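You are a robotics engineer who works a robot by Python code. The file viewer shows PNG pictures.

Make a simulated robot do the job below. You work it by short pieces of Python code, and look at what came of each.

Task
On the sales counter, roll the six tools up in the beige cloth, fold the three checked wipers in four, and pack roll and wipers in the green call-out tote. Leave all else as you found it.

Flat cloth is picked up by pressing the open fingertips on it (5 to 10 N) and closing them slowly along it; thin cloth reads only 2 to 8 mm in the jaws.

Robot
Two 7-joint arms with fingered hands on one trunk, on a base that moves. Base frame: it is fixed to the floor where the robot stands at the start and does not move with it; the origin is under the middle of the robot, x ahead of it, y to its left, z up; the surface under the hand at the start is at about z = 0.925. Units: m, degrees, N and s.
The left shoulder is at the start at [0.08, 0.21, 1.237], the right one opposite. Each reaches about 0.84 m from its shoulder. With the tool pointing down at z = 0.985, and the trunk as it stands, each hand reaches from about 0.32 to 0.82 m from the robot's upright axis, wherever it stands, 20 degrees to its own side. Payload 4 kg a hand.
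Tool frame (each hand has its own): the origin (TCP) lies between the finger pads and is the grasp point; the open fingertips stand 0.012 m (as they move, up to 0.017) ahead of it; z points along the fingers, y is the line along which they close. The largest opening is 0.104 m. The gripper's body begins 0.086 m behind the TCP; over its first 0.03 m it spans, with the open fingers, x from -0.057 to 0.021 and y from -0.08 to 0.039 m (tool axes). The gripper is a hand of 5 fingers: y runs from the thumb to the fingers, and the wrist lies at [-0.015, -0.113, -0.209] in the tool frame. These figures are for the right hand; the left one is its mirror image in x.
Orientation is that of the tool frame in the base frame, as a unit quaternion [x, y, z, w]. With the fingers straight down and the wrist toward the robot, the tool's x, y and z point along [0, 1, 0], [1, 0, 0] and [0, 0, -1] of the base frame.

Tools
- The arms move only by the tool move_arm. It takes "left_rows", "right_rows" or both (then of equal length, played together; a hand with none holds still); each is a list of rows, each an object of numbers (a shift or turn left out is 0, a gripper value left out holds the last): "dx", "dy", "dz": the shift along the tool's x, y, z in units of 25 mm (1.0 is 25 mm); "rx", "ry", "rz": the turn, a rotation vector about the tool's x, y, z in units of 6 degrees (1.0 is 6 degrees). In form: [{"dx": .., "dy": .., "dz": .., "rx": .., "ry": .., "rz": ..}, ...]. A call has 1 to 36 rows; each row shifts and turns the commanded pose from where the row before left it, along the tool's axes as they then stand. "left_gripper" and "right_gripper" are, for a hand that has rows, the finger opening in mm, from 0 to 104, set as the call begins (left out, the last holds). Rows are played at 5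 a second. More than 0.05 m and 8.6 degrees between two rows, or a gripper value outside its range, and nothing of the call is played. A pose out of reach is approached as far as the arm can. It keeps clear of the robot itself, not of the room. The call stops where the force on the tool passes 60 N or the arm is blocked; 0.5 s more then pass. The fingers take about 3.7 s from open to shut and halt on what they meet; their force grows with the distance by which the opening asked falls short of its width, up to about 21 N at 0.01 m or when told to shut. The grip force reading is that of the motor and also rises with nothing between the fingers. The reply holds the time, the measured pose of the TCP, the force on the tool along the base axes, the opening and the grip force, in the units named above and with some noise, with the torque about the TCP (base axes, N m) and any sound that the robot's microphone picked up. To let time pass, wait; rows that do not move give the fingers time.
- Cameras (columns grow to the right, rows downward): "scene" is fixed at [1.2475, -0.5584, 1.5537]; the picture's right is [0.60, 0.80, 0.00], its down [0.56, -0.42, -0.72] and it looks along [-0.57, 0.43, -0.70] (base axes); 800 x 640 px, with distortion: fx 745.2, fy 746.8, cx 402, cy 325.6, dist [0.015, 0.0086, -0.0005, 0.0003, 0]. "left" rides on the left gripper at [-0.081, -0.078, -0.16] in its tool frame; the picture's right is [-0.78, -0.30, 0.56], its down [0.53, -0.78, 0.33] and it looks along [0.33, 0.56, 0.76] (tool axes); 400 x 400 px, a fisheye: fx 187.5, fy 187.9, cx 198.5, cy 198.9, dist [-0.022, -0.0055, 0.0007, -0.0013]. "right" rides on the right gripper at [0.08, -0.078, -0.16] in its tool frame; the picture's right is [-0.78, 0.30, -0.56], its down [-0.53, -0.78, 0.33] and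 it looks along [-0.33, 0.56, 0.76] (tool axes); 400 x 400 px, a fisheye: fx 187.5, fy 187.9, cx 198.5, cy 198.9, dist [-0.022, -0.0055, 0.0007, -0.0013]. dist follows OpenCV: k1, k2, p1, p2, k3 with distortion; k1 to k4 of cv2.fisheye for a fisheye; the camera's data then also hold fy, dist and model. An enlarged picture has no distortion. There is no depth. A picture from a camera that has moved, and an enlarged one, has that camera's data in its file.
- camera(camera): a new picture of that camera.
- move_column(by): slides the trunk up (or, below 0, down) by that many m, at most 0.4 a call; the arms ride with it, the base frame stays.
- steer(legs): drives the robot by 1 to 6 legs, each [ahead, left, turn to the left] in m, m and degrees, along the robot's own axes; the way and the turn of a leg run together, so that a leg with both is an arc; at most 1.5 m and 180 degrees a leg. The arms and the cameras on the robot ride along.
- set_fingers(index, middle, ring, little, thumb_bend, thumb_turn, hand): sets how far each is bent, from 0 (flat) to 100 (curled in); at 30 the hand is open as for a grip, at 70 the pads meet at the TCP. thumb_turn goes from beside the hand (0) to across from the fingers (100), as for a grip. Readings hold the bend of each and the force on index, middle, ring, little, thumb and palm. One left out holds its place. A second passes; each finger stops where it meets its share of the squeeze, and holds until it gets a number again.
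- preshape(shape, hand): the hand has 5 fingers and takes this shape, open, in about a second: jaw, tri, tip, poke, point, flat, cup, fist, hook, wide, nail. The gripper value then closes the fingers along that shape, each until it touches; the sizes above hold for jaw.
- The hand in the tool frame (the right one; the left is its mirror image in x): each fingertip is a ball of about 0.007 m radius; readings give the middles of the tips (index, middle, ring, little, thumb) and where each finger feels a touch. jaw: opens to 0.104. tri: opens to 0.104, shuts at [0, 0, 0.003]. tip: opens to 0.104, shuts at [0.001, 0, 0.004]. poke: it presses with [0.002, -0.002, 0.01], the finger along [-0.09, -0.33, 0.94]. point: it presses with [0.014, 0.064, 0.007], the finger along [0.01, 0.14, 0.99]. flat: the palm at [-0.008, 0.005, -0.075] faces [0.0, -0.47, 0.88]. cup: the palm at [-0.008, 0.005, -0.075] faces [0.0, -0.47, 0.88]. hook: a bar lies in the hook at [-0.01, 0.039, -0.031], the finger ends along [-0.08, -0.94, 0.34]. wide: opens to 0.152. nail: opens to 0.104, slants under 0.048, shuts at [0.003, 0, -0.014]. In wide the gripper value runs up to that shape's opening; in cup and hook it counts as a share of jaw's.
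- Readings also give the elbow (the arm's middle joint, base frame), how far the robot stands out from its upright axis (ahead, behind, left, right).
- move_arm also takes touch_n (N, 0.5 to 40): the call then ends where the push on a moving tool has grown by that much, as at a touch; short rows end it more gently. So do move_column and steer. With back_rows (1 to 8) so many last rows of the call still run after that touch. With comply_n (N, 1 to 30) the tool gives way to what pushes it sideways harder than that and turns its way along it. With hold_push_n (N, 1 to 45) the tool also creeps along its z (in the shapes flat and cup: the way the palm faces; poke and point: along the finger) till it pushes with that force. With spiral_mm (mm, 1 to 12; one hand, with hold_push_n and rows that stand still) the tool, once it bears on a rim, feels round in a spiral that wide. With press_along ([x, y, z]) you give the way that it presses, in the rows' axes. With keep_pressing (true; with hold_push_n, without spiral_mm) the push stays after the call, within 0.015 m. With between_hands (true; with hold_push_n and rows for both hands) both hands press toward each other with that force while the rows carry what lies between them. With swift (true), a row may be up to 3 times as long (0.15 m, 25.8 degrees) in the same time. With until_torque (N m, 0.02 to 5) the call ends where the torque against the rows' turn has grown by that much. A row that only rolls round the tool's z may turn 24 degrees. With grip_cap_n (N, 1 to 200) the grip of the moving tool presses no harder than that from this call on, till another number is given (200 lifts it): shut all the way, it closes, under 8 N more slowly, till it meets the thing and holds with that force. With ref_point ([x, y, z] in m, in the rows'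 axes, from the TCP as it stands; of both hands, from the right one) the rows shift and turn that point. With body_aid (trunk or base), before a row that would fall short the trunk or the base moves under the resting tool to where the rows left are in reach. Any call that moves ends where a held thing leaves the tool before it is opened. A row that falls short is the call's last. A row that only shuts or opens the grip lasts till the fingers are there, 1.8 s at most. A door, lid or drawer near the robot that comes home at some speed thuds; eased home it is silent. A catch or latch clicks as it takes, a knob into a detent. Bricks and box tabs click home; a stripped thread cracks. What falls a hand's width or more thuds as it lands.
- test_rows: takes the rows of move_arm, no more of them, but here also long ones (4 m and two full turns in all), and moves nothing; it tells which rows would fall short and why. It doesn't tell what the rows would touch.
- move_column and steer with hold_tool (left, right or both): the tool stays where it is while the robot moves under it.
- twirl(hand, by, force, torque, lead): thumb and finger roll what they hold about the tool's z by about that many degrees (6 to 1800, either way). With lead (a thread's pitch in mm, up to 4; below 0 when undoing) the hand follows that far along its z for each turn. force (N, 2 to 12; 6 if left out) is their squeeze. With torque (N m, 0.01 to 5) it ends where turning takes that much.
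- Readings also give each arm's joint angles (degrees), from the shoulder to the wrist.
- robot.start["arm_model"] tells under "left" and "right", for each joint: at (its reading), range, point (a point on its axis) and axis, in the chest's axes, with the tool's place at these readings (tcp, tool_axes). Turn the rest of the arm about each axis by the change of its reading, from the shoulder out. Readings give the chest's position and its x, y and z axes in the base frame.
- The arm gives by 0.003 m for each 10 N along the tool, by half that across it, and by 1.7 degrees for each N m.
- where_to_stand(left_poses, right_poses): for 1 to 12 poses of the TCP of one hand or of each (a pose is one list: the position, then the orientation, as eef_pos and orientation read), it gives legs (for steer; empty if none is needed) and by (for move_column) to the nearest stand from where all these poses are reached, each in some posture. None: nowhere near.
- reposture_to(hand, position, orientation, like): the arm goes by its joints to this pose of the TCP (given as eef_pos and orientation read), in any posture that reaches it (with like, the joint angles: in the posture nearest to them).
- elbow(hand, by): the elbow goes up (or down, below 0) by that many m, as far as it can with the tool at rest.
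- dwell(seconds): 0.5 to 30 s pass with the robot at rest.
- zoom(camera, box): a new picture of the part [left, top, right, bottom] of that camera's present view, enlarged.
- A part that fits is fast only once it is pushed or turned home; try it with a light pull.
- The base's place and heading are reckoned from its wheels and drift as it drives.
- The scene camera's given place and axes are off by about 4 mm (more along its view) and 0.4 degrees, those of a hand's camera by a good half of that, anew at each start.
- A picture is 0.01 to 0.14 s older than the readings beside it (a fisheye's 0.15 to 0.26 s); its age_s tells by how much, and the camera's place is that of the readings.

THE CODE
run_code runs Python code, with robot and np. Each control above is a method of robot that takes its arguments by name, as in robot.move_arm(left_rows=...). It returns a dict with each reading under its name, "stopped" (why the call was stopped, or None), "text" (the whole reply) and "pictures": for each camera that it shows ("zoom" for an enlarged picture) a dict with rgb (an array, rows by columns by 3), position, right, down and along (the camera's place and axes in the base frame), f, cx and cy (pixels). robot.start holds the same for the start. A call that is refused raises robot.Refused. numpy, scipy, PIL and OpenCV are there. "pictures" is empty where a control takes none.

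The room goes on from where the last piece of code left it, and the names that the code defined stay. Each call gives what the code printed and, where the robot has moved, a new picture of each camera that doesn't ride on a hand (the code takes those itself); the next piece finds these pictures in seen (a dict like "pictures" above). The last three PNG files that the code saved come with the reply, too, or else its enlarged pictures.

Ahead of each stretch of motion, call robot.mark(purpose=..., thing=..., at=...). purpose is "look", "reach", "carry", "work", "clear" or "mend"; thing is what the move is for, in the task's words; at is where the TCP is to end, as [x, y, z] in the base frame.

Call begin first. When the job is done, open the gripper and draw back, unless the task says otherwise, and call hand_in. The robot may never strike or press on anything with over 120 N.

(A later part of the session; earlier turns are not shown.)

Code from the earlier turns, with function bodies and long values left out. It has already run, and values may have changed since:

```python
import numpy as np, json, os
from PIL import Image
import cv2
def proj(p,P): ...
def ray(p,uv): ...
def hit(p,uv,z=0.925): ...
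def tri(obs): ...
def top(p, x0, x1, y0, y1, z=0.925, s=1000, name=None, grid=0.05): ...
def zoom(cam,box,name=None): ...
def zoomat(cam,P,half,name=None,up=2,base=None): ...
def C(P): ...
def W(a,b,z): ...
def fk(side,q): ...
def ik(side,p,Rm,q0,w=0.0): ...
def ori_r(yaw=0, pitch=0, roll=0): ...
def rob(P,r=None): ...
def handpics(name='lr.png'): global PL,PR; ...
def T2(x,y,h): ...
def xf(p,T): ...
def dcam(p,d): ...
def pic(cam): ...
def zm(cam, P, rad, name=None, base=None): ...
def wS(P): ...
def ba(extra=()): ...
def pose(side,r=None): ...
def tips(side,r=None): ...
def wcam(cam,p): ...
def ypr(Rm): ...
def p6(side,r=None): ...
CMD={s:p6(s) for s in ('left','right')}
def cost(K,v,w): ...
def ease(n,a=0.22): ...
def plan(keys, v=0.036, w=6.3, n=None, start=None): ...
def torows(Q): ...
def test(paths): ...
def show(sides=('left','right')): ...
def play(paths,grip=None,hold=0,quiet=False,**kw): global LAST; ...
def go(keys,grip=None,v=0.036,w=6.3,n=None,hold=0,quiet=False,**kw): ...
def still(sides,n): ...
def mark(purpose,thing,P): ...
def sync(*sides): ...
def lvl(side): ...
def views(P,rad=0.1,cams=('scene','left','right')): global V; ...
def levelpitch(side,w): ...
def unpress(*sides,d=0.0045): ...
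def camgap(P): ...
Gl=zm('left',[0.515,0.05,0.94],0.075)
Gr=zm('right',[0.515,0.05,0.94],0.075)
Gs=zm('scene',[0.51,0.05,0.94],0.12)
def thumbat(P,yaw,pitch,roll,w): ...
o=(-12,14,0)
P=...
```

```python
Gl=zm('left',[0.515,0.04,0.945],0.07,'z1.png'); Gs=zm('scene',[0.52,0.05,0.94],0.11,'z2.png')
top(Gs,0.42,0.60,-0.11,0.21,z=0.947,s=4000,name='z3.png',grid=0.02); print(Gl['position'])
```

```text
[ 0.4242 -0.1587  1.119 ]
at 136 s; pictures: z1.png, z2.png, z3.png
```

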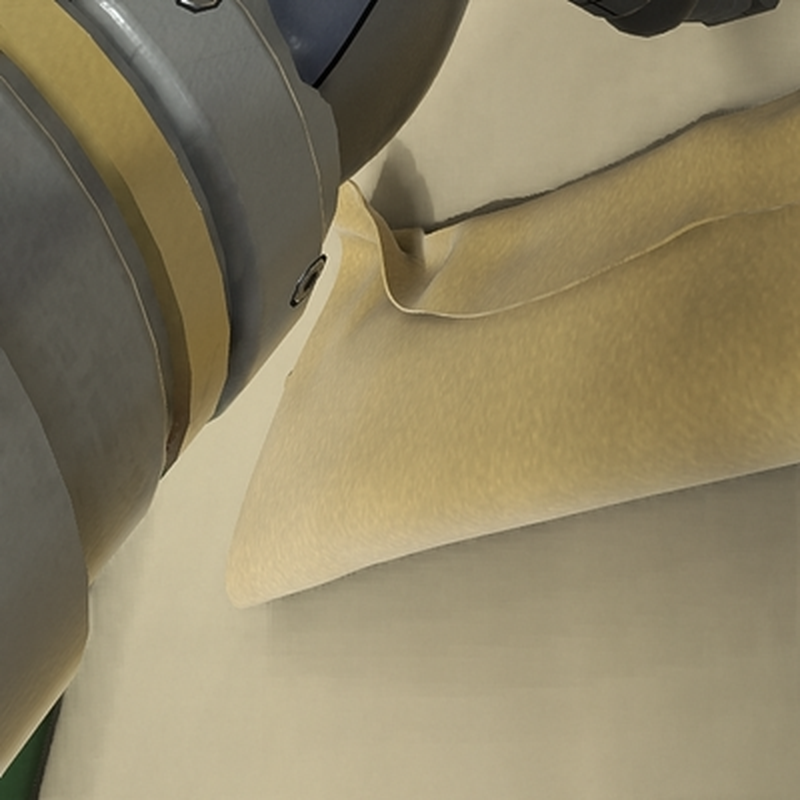

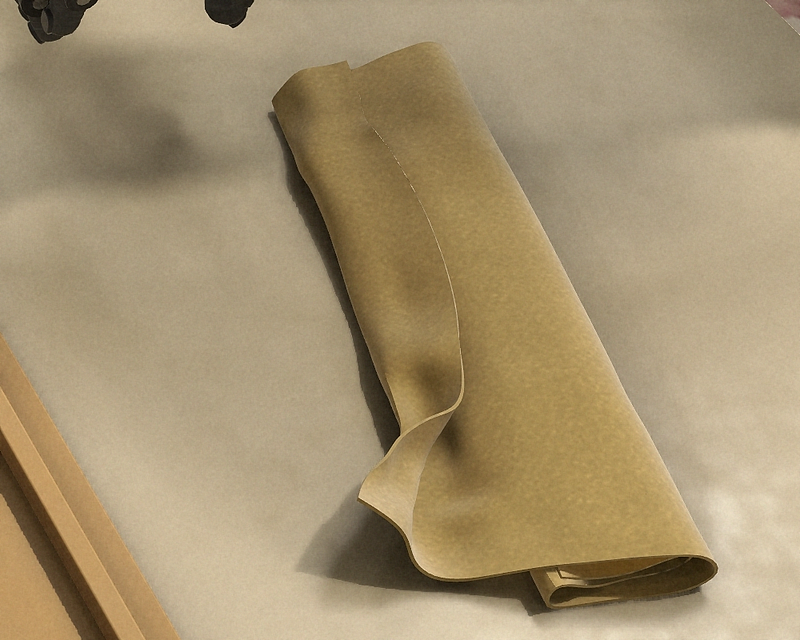

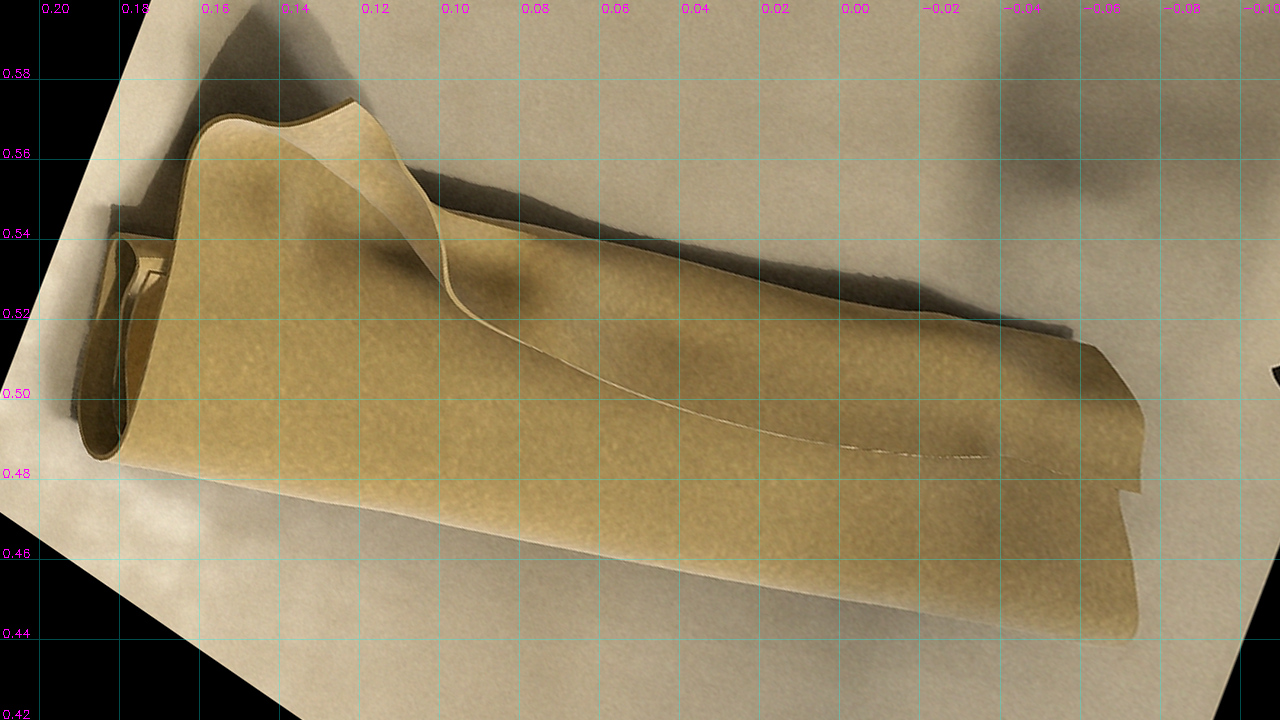

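```python
def curve(pa,pts,pb,poly,z0=0.92,z1=0.985):
    poly=np.array(poly,float); dense=np.vstack([np.linspace(a,b,40) for a,b in zip(poly[:-1],poly[1:])]); out=[]
    for uv in pts:
        Ps=np.array([hit(pa,uv,z) for z in np.arange(z0,z1,0.0005)]); q=proj(pb,Ps)
        dd=np.linalg.norm(q[:,None]-dense[None],axis=2).min(1); i=dd.argmin(); out.append(np.r_[Ps[i],dd[i]])
    return np.array(out)
print(curve(Gs,[(359,498),(402,433),(440,412),(462,390),(458,310),(440,245),(412,188),(370,125)],Gl,[(355,183),(380,230),(390,290),(410,312),(470,318),(550,295),(630,260),(700,225),(790,205)]))
```

```text
[[ 0.5735  0.1203  0.945   2.0328]
 [ 0.548   0.1011  0.946   0.6555]
 [ 0.5311  0.0961  0.9445  0.9184]
 [ 0.518   0.0879  0.942   0.2765]
 [ 0.5079  0.0639  0.9535  0.3855]
 [ 0.4959  0.0308  0.9505  0.3526]
 [ 0.4897 -0.0003  0.949   0.9838]
 [ 0.4849 -0.0399  0.9455  1.165 ]]
at 136 s; pictures: none, as the robot has not moved
```

```python
def midat(side,P,yaw,pitch,roll,w):
    sx=1 if side=='left' else -1
    return np.r_[np.array(P)-ori_r(yaw,pitch,roll)@np.array([sx*0.0105,(w/2000+0.007),0.004]),yaw,pitch,roll]
o=(-14,-12,-3); w_=40
mark('work','the beige cloth (brush its hem open)',midat('left',[0.575,0.03,0.939],*o,w_))
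go({'left':[midat('left',[0.52,-0.02,0.99],-13,0,-2,w_),midat('left',[0.487,0.043,0.972],*o,w_),midat('left',[0.485,0.047,0.9535],*o,w_)]},v=0.025,grip={'left':w_},quiet=False)
go({'left':[midat('left',[0.515,0.042,0.953],*o,w_),midat('left',[0.545,0.036,0.946],-14,-16,-3,w_),midat('left',[0.572,0.031,0.938],-14,-22,-3,w_)]},v=0.008)
print(tips('left'))
views([0.53,0.04,0.94],0.085,cams=('scene','left','right'))
```

```text
left [  0.4577   0.0425   0.9638 -13.8875 -12.0111  -3.1156] err mm [-0.1 -0.7  0.2] F [-1.7, -0.1, 2.0] open 0.0376 grip 0.2 ff [0.1, 0.1, 0.0, 0.1, 0.0, 0.0] elbow [0.157 0.008 1.026] q [-64.3, 47.1, 59.9, 103.2, -33.4, -99.2, -22.2]
  | left joints allow a turn about the tool's z of: [160.0, -160.0]
left [  0.5471   0.0262   0.9521 -13.8997 -22.0257  -2.8712] err mm [ 0.2 -0.5 -0.2] F [0.9, -0.6, -0.1] open 0.0389 grip 0.1 ff [0.1, 0.0, 0.0, 0.1, 0.1, 0.0] elbow [0.247 0.013 1.081] q [-45.8, 60.8, 53.3, 69.5, -40.1, -95.0, -17.3]
  | left joints allow a turn about the tool's z of: [90.0, -90.0]
[[0.5685 0.016  0.9384]
 [0.5733 0.0307 0.9375]
 [0.5784 0.0477 0.94  ]
 [0.5877 0.0605 0.9495]
 [0.5209 0.033  0.9598]]
at 142 s; pictures: scene, z1.png, z2.png, z3.png
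```

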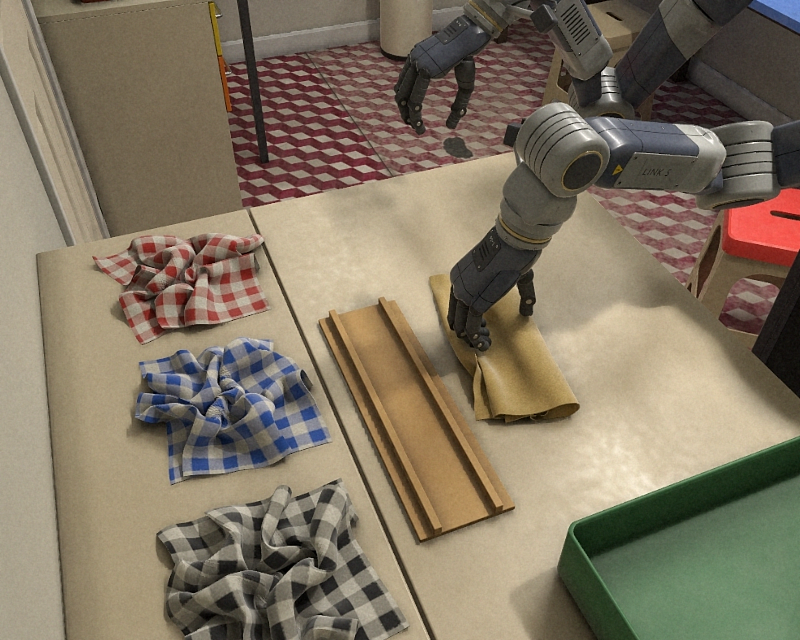

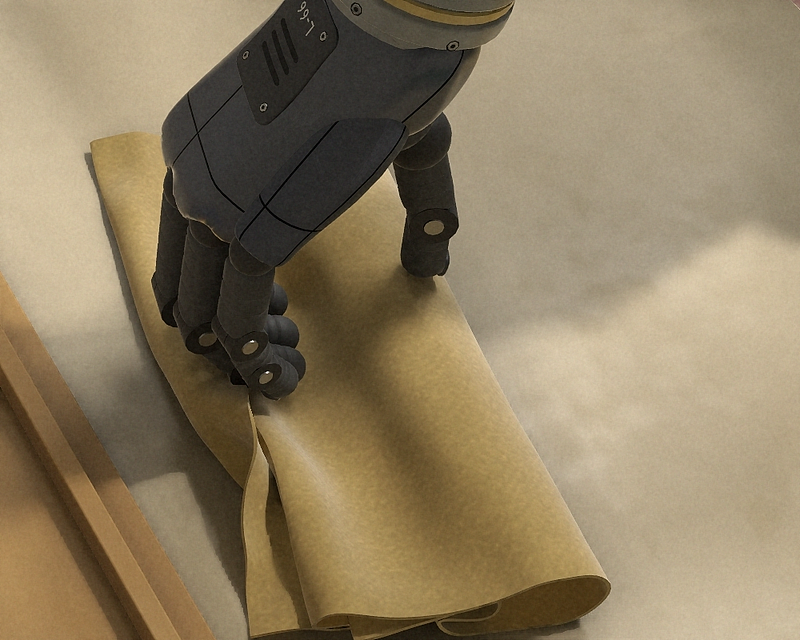

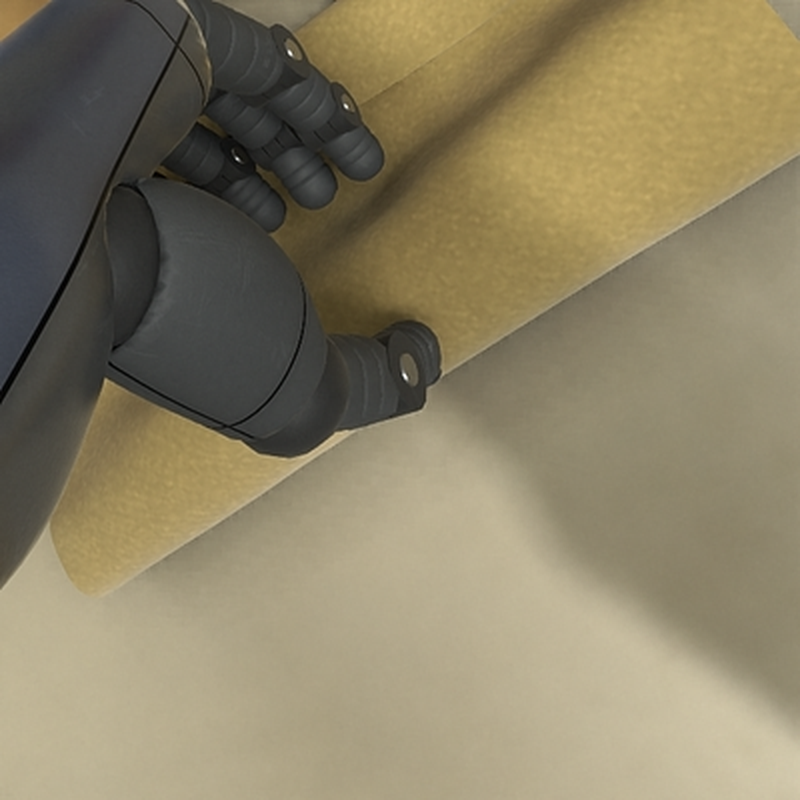

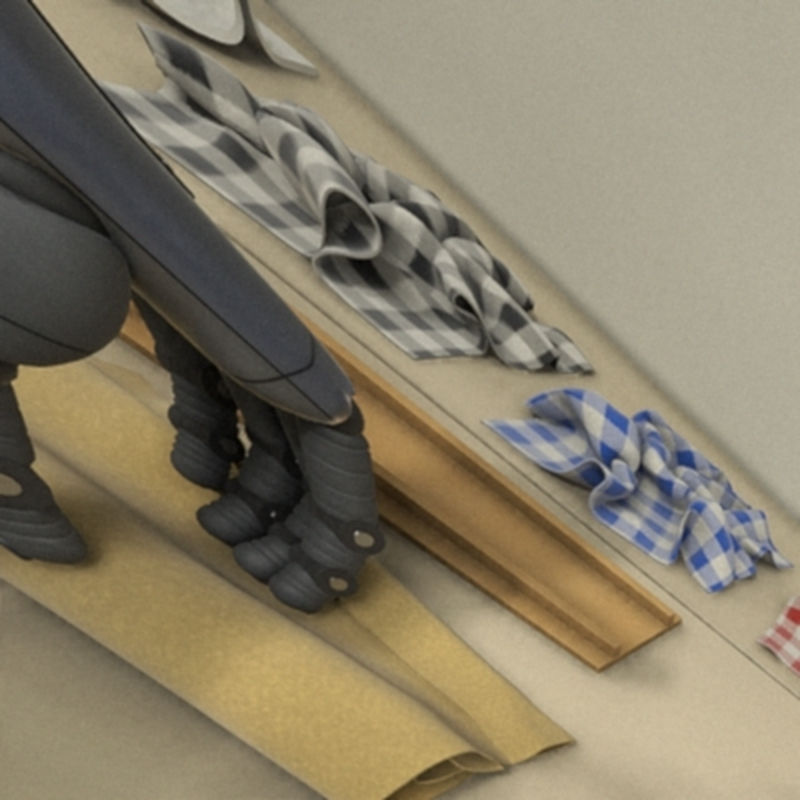

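```python
zm('scene',[0.565,0.16,0.935],0.055,'z1.png'); zm('right',[0.55,-0.07,0.935],0.05,'z2.png')
top(zm('scene',[0.56,0.04,0.935],0.13),0.46,0.67,-0.13,0.21,z=0.935,s=3500,name='z3.png',grid=0.02);
```

```text
at 142 s; pictures: z1.png, z2.png, z3.png
```

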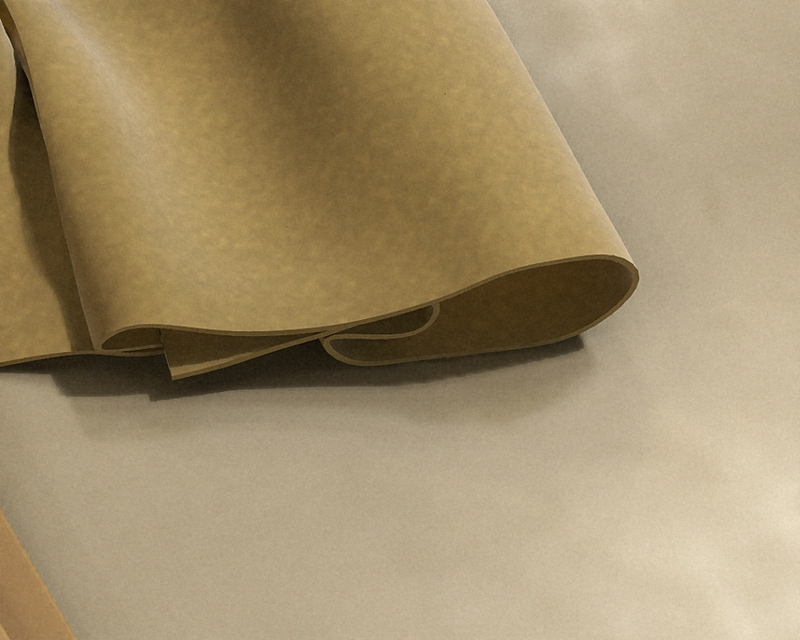

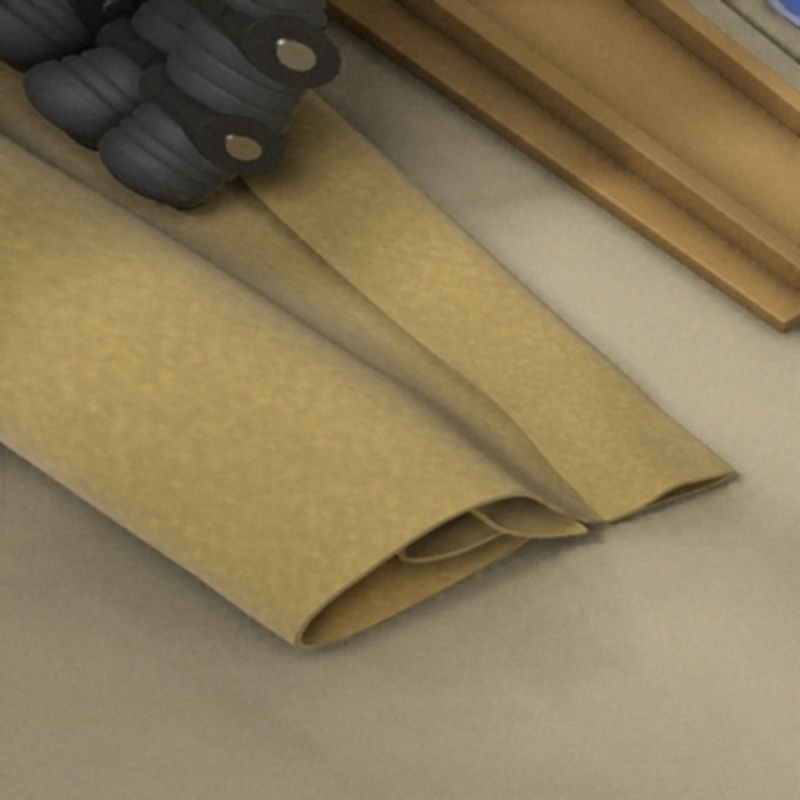

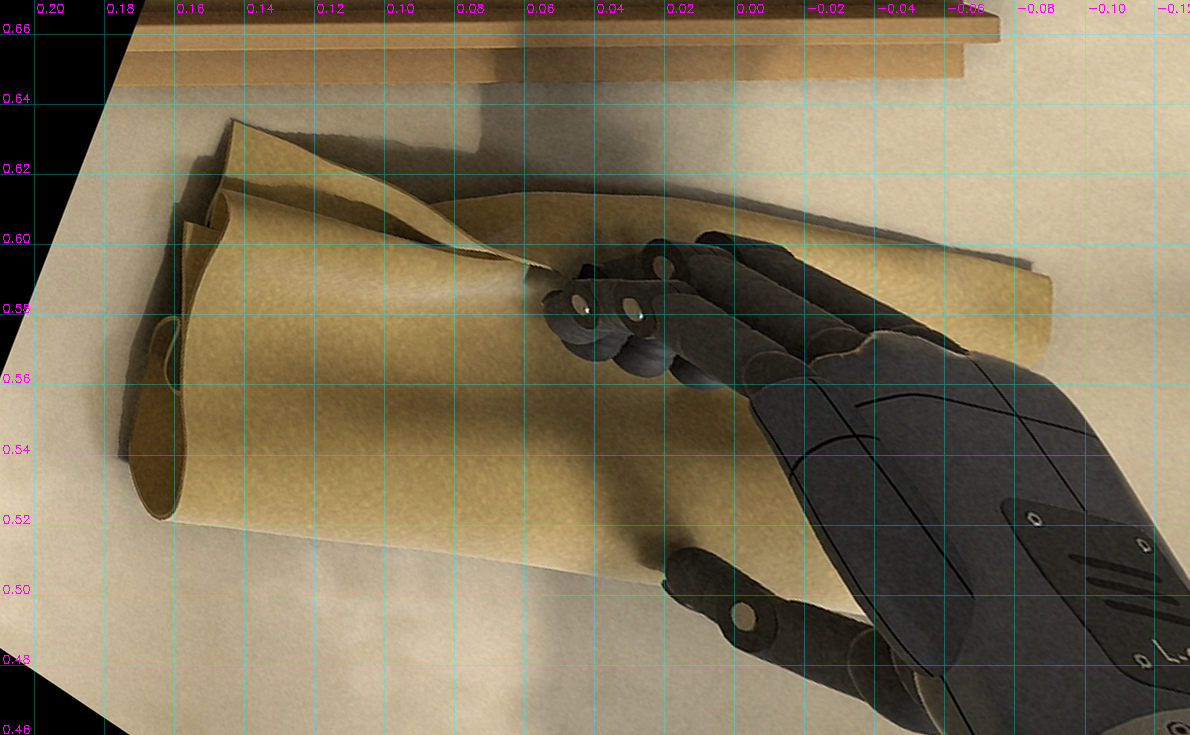

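```python
o=(-11,-8,-3); w_=40
mark('mend','the beige cloth (roll the bundle back)',midat('left',[0.485,0.045,0.956],*o,w_))
go({'left':[midat('left',[0.565,0.032,0.957],-13,-18,-3,w_),midat('left',[0.545,0.035,0.967],-12,-12,-3,w_),midat('left',[0.535,0.037,0.959],*o,w_)]},v=0.015,quiet=True)
play(still(['left'],4),hold_push_n=2.5); print(tips('left'))
p=p6('left'); CMD['left']=p.copy()
go({'left':[p+np.r_[-0.054,0.009,0,0,0,0]]},v=0.006,hold_push_n=2.5); print(tips('left'))
zm('scene',[0.54,0.16,0.935],0.07,'z1.png'); zm('right',[0.53,-0.05,0.935],0.07,'z2.png')
top(zm('scene',[0.54,0.04,0.935],0.14),0.43,0.67,-0.13,0.21,z=0.935,s=3500,name='z3.png',grid=0.02);
```

```text
left [  0.5064   0.0313   0.9632 -10.8552  -8.1024  -3.167 ] err mm [-1.  -0.6 -4.1] F [-0.9, -0.2, 1.7] open 0.0389 grip 0.1 ff [0.0, 0.0, 0.0, 0.1, 0.0, 0.1] elbow [0.176 0.006 1.035] q [-60.2, 49.9, 58.0, 95.2, -33.7, -91.3, -18.1]
  | left joints allow a turn about the tool's z of: [140.0, -130.0]
[[0.5309 0.0217 0.9555]
 [0.5352 0.0367 0.9549]
 [0.5387 0.054  0.9574]
 [0.5449 0.0678 0.9679]
 [0.4789 0.0369 0.9641]]
left [  0.4527   0.0401   0.9606 -10.8552  -8.1024  -3.167 ] err mm [ 0.3 -0.2 -2.6] F [0.0, 0.1, 0.4] open 0.0389 grip 0.2 ff [0.0, 0.0, 0.0, 0.0, 0.1, 0.1] elbow [0.136 0.018 1.01 ] q [-68.3, 42.9, 60.6, 107.4, -31.3, -96.1, -17.0]
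  | left joints allow a turn about the tool's z of: [50.0, -180.0]
[[0.4772 0.0305 0.9529]
 [0.4814 0.0455 0.9523]
 [0.485  0.0628 0.9548]
 [0.4911 0.0766 0.9653]
 [0.4252 0.0457 0.9615]]
at 147 s; pictures: scene, z1.png, z2.png, z3.png
```

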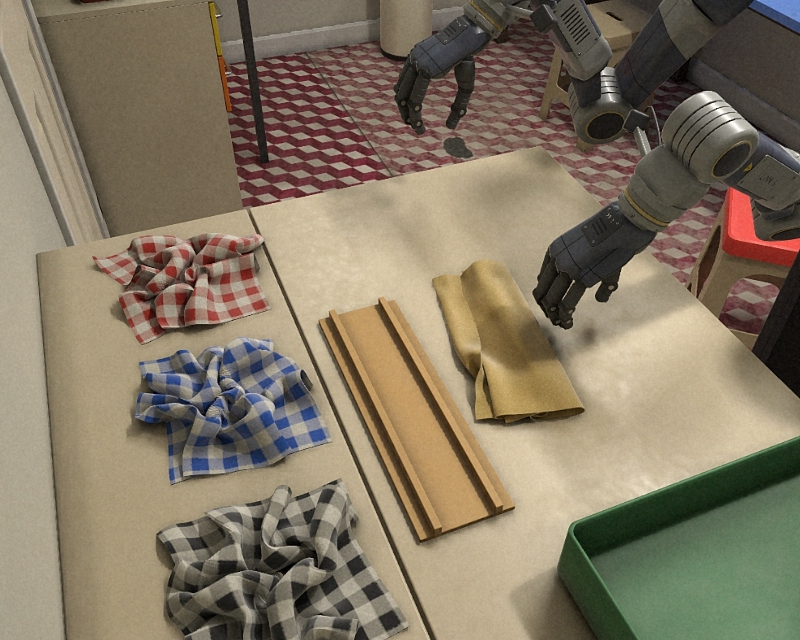

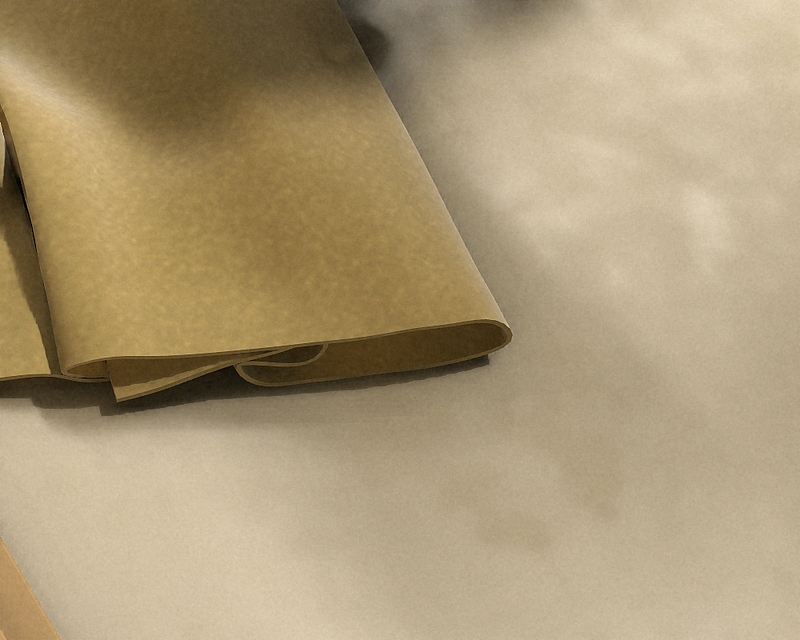

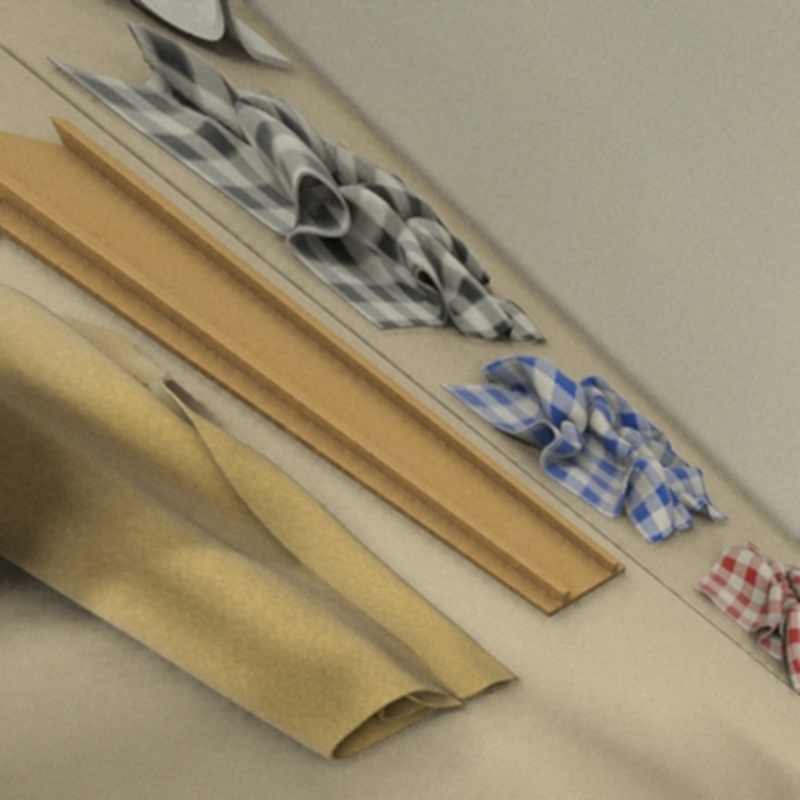

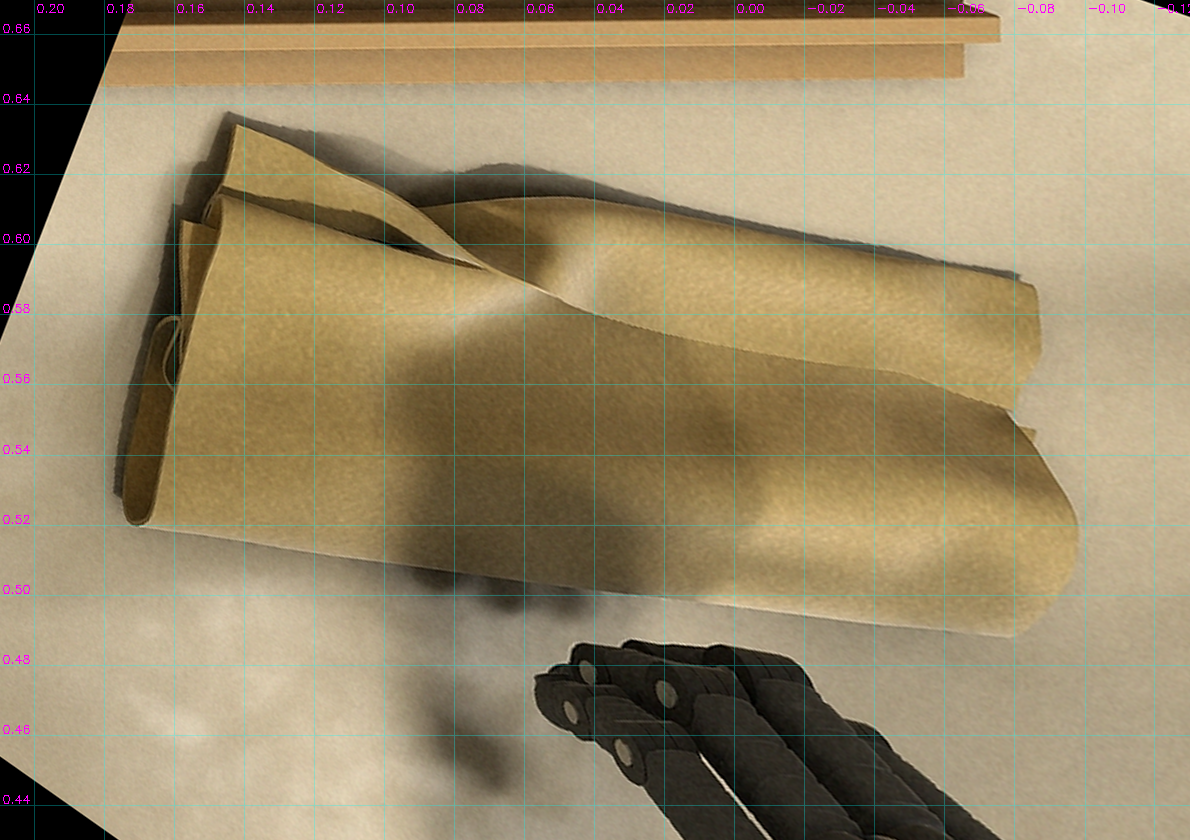

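```python
import matplotlib; matplotlib.use('Agg')
import matplotlib.pyplot as plt
def gray(z,sig=None):
    g=dict(z); g['rgb']=np.log(z['rgb'].astype(np.float32).mean(2)+8); return g
def warp(p,XX,YY,z):
    uv=proj(p,np.stack([XX,YY,np.full_like(XX,z)],-1)).astype(np.float32)
    return cv2.remap(p['rgb'],uv[...,0],uv[...,1],cv2.INTER_LINEAR,borderValue=0)
def stereo(A,B,x0,x1,y0,y1,zs=np.arange(0.922,0.968,0.0005),s=2000,win=5.0,hp=2.5,offs=(-1.5,-1,-.5,0,.5,1,1.5)):
    Hh=int((x1-x0)*s); Ww=int((y1-y0)*s); XX,YY=np.meshgrid(x1-(np.arange(Hh)+.5)/s,y1-(np.arange(Ww)+.5)/s,indexing='ij')
    c=np.array([(x0+x1)/2,(y0+y1)/2,0.93]); da=(A['position']-c); db=(B['position']-c); e=da[:2]/da[2]-db[:2]/db[2]; e/=np.linalg.norm(e); nrm=np.array([-e[1],e[0]])
    A,B=gray(A),gray(B); G=lambda im,sg: cv2.GaussianBlur(im,(0,0),sg*s/1000)
    def pre(im): im=G(im,0.35)-G(im,hp); return im/np.sqrt(G(im*im,2.0)+1e-6)
    a=[pre(warp(A,XX,YY,z)) for z in zs]; best=None
    for o_ in offs:
        vol=np.array([G(ai*pre(warp(B,XX+nrm[0]*o_/1000,YY+nrm[1]*o_/1000,z)),win) for ai,z in zip(a,zs)])
        sc=vol.max(0).mean()
        if best is None or sc>best[0]: best=(sc,o_,vol)
    sc,o_,vol=best; print('offset',o_,'score',sc)
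    return zs[vol.argmax(0)],vol.max(0),(y1,y0,x0,x1)
def showh(Zm,Sc,ext,name,thr=0.2,vmax=35):
    plt.figure(figsize=(13,8)); plt.imshow(np.where(Sc>thr,(Zm-0.925)*1000,np.nan),extent=ext,cmap='turbo',vmin=0,vmax=vmax); plt.colorbar(); plt.grid(alpha=.3); plt.tight_layout(); plt.savefig(name,dpi=85); plt.close()
Gl=zm('left',[0.555,0.0,0.935],0.075,'z1.png'); Gs=zm('scene',[0.555,0.04,0.935],0.11); Gr=zm('right',[0.555,0.04,0.935],0.085)
showh(*stereo(Gs,Gl,0.48,0.65,-0.1,0.18),'z2.png')
showh(*stereo(Gs,Gr,0.48,0.65,-0.1,0.18),'z3.png')
```

```text
Traceback (most recent call last):
  File "code59", line 2, in <module>
    import matplotlib; matplotlib.use('Agg')
    ^^^^^^^^^^^^^^^^^
ModuleNotFoundError: No module named 'matplotlib'
at 147 s; pictures: none, as the robot has not moved
```

```python
def gray(z,sig=None):
    g=dict(z); g['rgb']=np.log(z['rgb'].astype(np.float32).mean(2)+8); return g
def warp(p,XX,YY,z):
    uv=proj(p,np.stack([XX,YY,np.full_like(XX,z)],-1)).astype(np.float32)
    return cv2.remap(p['rgb'],uv[...,0],uv[...,1],cv2.INTER_LINEAR,borderValue=0)
def stereo(A,B,x0,x1,y0,y1,zs=np.arange(0.922,0.968,0.0005),s=2000,win=5.0,hp=2.5,offs=(-1.5,-1,-.5,0,.5,1,1.5)):
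    Hh=int((x1-x0)*s); Ww=int((y1-y0)*s); XX,YY=np.meshgrid(x1-(np.arange(Hh)+.5)/s,y1-(np.arange(Ww)+.5)/s,indexing='ij')
    c=np.array([(x0+x1)/2,(y0+y1)/2,0.93]); da=(A['position']-c); db=(B['position']-c); e=da[:2]/da[2]-db[:2]/db[2]; e/=np.linalg.norm(e); nrm=np.array([-e[1],e[0]])
    A,B=gray(A),gray(B); G=lambda im,sg: cv2.GaussianBlur(im,(0,0),sg*s/1000)
    def pre(im): im=G(im,0.35)-G(im,hp); return im/np.sqrt(G(im*im,2.0)+1e-6)
    a=[pre(warp(A,XX,YY,z)) for z in zs]; best=None
    for o_ in offs:
        vol=np.array([G(ai*pre(warp(B,XX+nrm[0]*o_/1000,YY+nrm[1]*o_/1000,z)),win) for ai,z in zip(a,zs)])
        sc=vol.max(0).mean()
        if best is None or sc>best[0]: best=(sc,o_,vol)
    sc,o_,vol=best; print('offset',o_,'score',sc)
    return zs[vol.argmax(0)],vol.max(0),(x0,x1,y0,y1,s)
def showh(Zm,Sc,ext,name,thr=0.2,vmax=35):
    x0,x1,y0,y1,s=ext; hmm=(Zm-0.925)*1000
    im=cv2.applyColorMap(np.clip(hmm/vmax*255,0,255).astype(np.uint8),cv2.COLORMAP_TURBO)[...,::-1].copy(); im[Sc<thr]=90
    k=1200/im.shape[1]; im=cv2.resize(im,None,fx=k,fy=k,interpolation=cv2.INTER_NEAREST)
    for x in np.arange(np.ceil(x0/.01)*.01,x1,0.01):
        r=int((x1-x)*s)
        if not 0<r<Zm.shape[0]: continue
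        cv2.putText(im,f'{x:.2f}',(0,int(r*k)+4),0,0.45,(255,255,255),1)
        for y in np.arange(np.ceil(y0/.02)*.02,y1-0.005,0.02):
            c=int((y1-y)*s)
            if 0<c<Zm.shape[1] and Sc[r,c]>thr: cv2.putText(im,f'{hmm[r,c]:.0f}',(int(c*k)-8,int(r*k)+4),0,0.45,(0,0,0),1)
    for y in np.arange(np.ceil(y0/.02)*.02,y1,0.02): cv2.putText(im,f'{y:.2f}',(int((y1-y)*s*k)-16,12),0,0.45,(255,255,255),1)
    Image.fromarray(im).save(name)
Gl=zm('left',[0.555,0.0,0.935],0.075,'z1.png'); Gs=zm('scene',[0.555,0.04,0.935],0.11); Gr=zm('right',[0.555,0.04,0.935],0.085)
showh(*stereo(Gs,Gl,0.48,0.65,-0.1,0.18),'z2.png')
showh(*stereo(Gs,Gr,0.48,0.65,-0.1,0.18),'z3.png')
```

```text
offset 1.5 score 0.17467575
offset -0.5 score 0.2216119
at 147 s; pictures: z1.png, z2.png, z3.png
```

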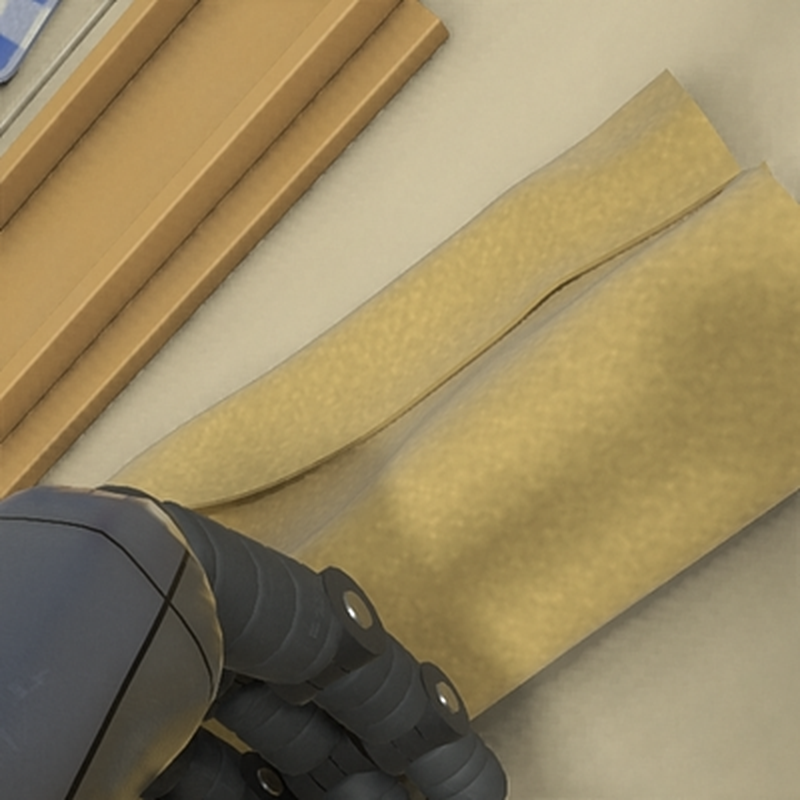

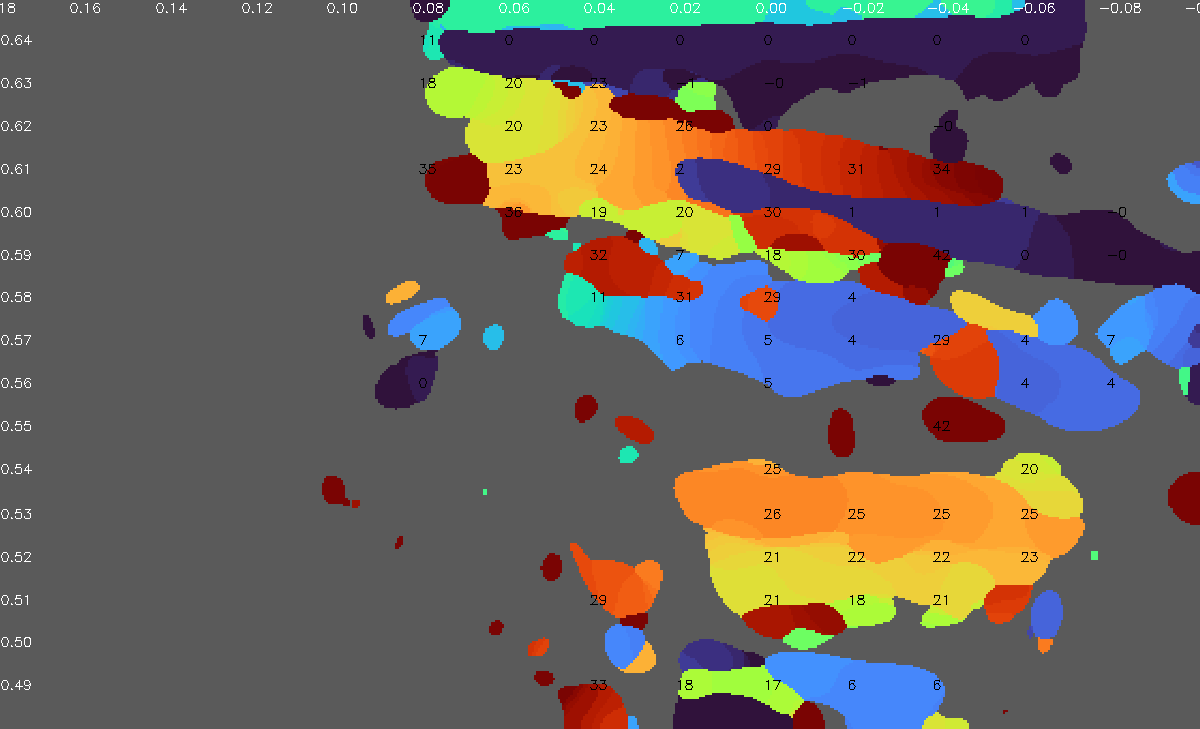

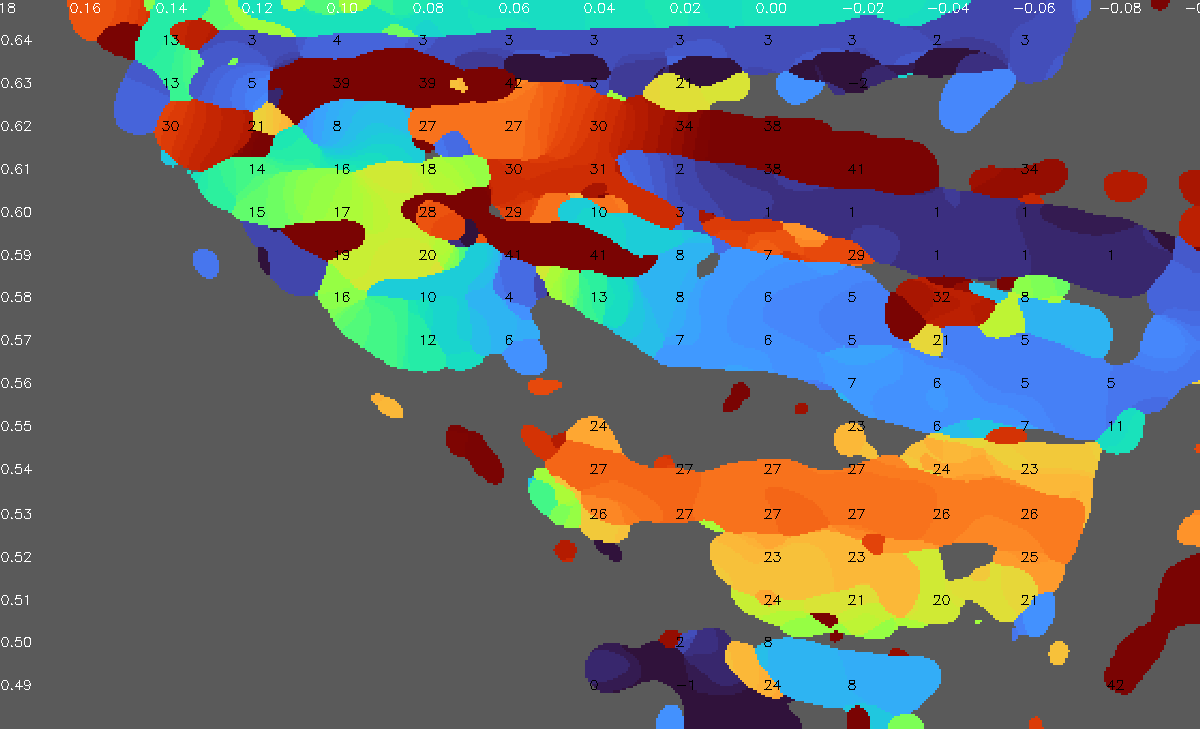

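```python
sync('left')
o=(-10,-14,-4); w_=100
mark('work','the beige cloth (brush its hem open)',midat('left',[0.628,0.01,0.9375],*o,w_))
go({'left':[midat('left',[0.51,0.035,0.975],-10,-10,-3,70),midat('left',[0.563,0.02,0.968],*o,w_),midat('left',[0.567,0.018,0.9385],*o,w_)]},v=0.012,grip={'left':w_})
print(tips('left'))
go({'left':[midat('left',[0.598,0.014,0.9378],*o,w_)]},v=0.006)
print(tips('left'))
zm('right',[0.585,0.0,0.935],0.08,'z2.png')
top(zm('scene',[0.56,0.04,0.935],0.14),0.46,0.67,-0.13,0.21,z=0.932,s=3500,name='z3.png',grid=0.02);
```

```text
left [  0.5119   0.0172   0.9567  -9.7854 -13.7651  -3.76  ] err mm [-0.  -0.1 -0.2] F [-2.1, 0.0, 2.2] open 0.0975 grip 0.1 ff [0.1, 0.0, 0.0, 0.0, 0.0, 0.0] elbow [0.194 0.001 1.048] q [-57.1, 53.5, 56.1, 87.4, -37.1, -93.5, -14.4]
  | left joints allow a turn about the tool's z of: [130.0, -110.0]
[[0.5621 0.0021 0.9403]
 [0.567  0.0185 0.9386]
 [0.5697 0.0348 0.9401]
 [0.5761 0.0511 0.9581]
 [0.4565 0.027  0.9686]]
left [  0.5428   0.0137   0.9571  -9.7923 -13.876   -3.7857] err mm [-0.1  0.3  0.9] F [1.2, 2.1, -1.8] open 0.0975 grip 0.0 ff [0.0, 0.0, 0.0, 0.0, 0.0, 0.1] elbow [0.217 0.005 1.062] q [-52.3, 56.7, 54.5, 79.5, -37.6, -90.6, -13.5]
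  | left joints allow a turn about the tool's z of: [110.0, -100.0]
[[ 0.593  -0.0014  0.9406]
 [ 0.5979  0.0149  0.9389]
 [ 0.6006  0.0312  0.9404]
 [ 0.6071  0.0475  0.9583]
 [ 0.4875  0.0234  0.9691]]
at 151 s; pictures: scene, z2.png, z3.png
```

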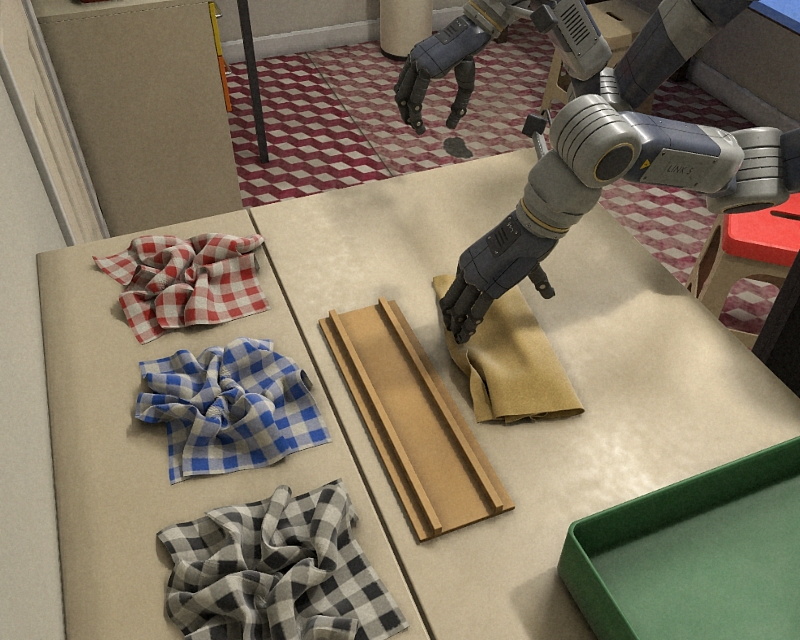

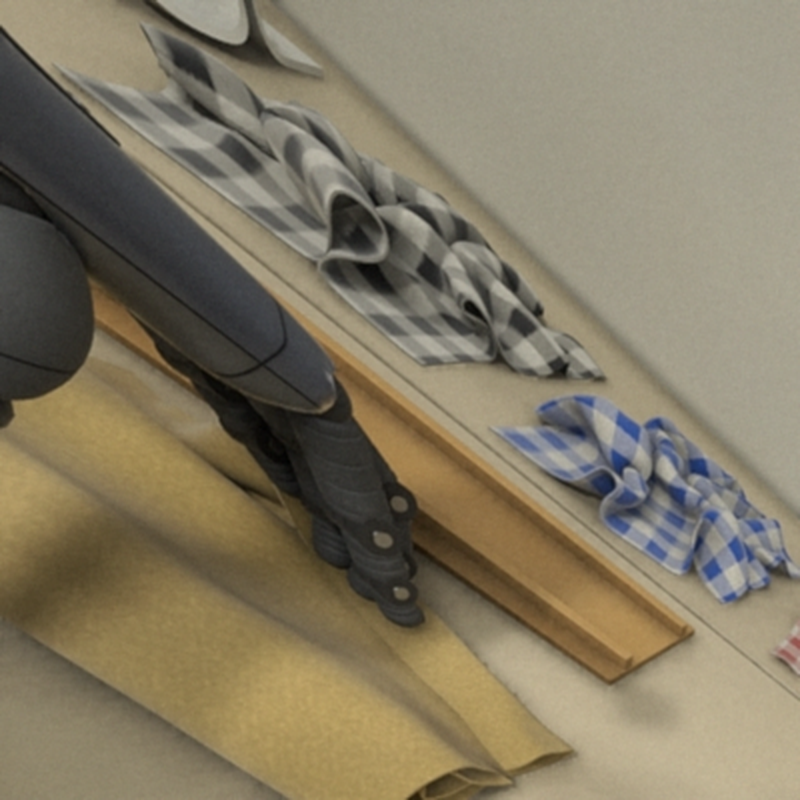

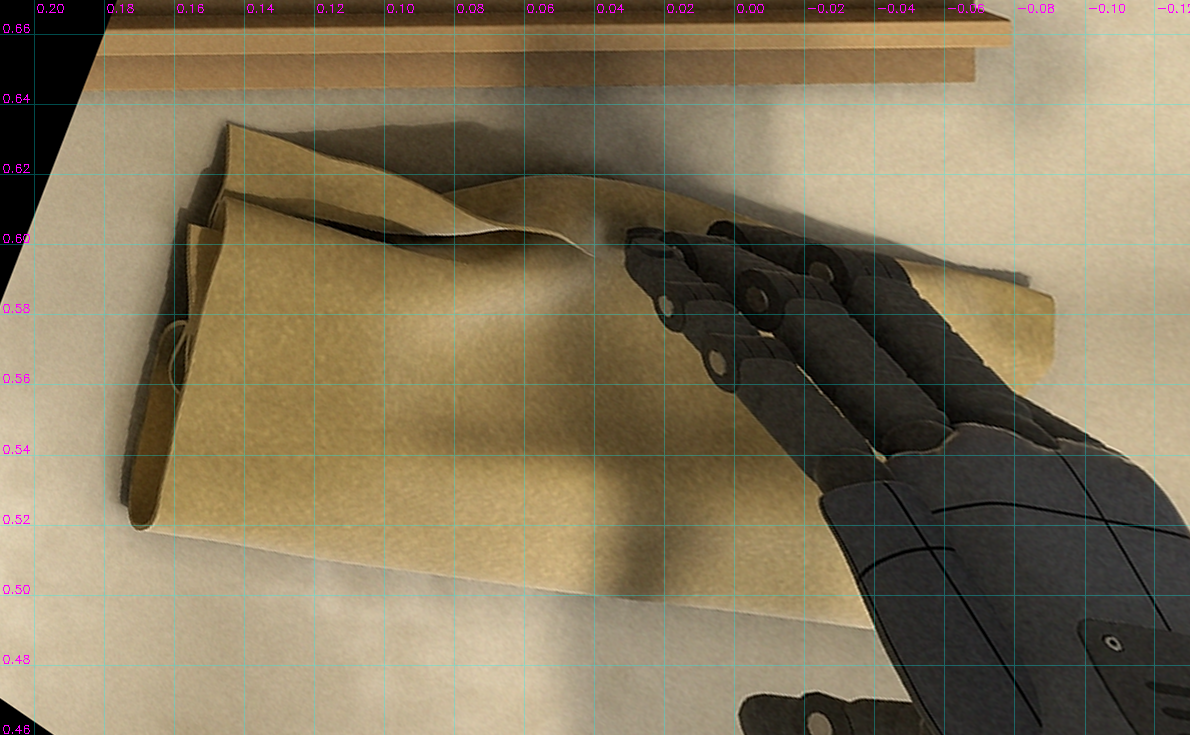

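```python
o=(-10,-14,0)
go({'left':[midat('left',[0.603,0.013,0.9352],*o,w_),midat('left',[0.632,0.009,0.9345],*o,w_)]},v=0.005)
print(tips('left'))
zm('right',[0.60,0.0,0.935],0.08,'z2.png')
top(zm('scene',[0.57,0.04,0.935],0.14),0.46,0.67,-0.13,0.21,z=0.932,s=3500,name='z3.png',grid=0.02);
```

```text
left [  0.5767   0.0082   0.9533 -10.1481 -13.7645  -0.023 ] err mm [0.  0.1 1.1] F [1.3, 0.3, 0.8] open 0.0975 grip 0.1 ff [0.0, 0.1, 0.0, 0.0, 0.1, 0.0] elbow [0.239 0.011 1.074] q [-47.7, 59.8, 51.0, 68.9, -40.4, -86.2, -11.7]
  | left joints allow a turn about the tool's z of: [90.0, -80.0]
[[ 0.6268 -0.007   0.9365]
 [ 0.6321  0.0094  0.9359]
 [ 0.6351  0.0255  0.9384]
 [ 0.6416  0.0405  0.9574]
 [ 0.5214  0.0184  0.9652]]
at 154 s; pictures: scene, z2.png, z3.png
```

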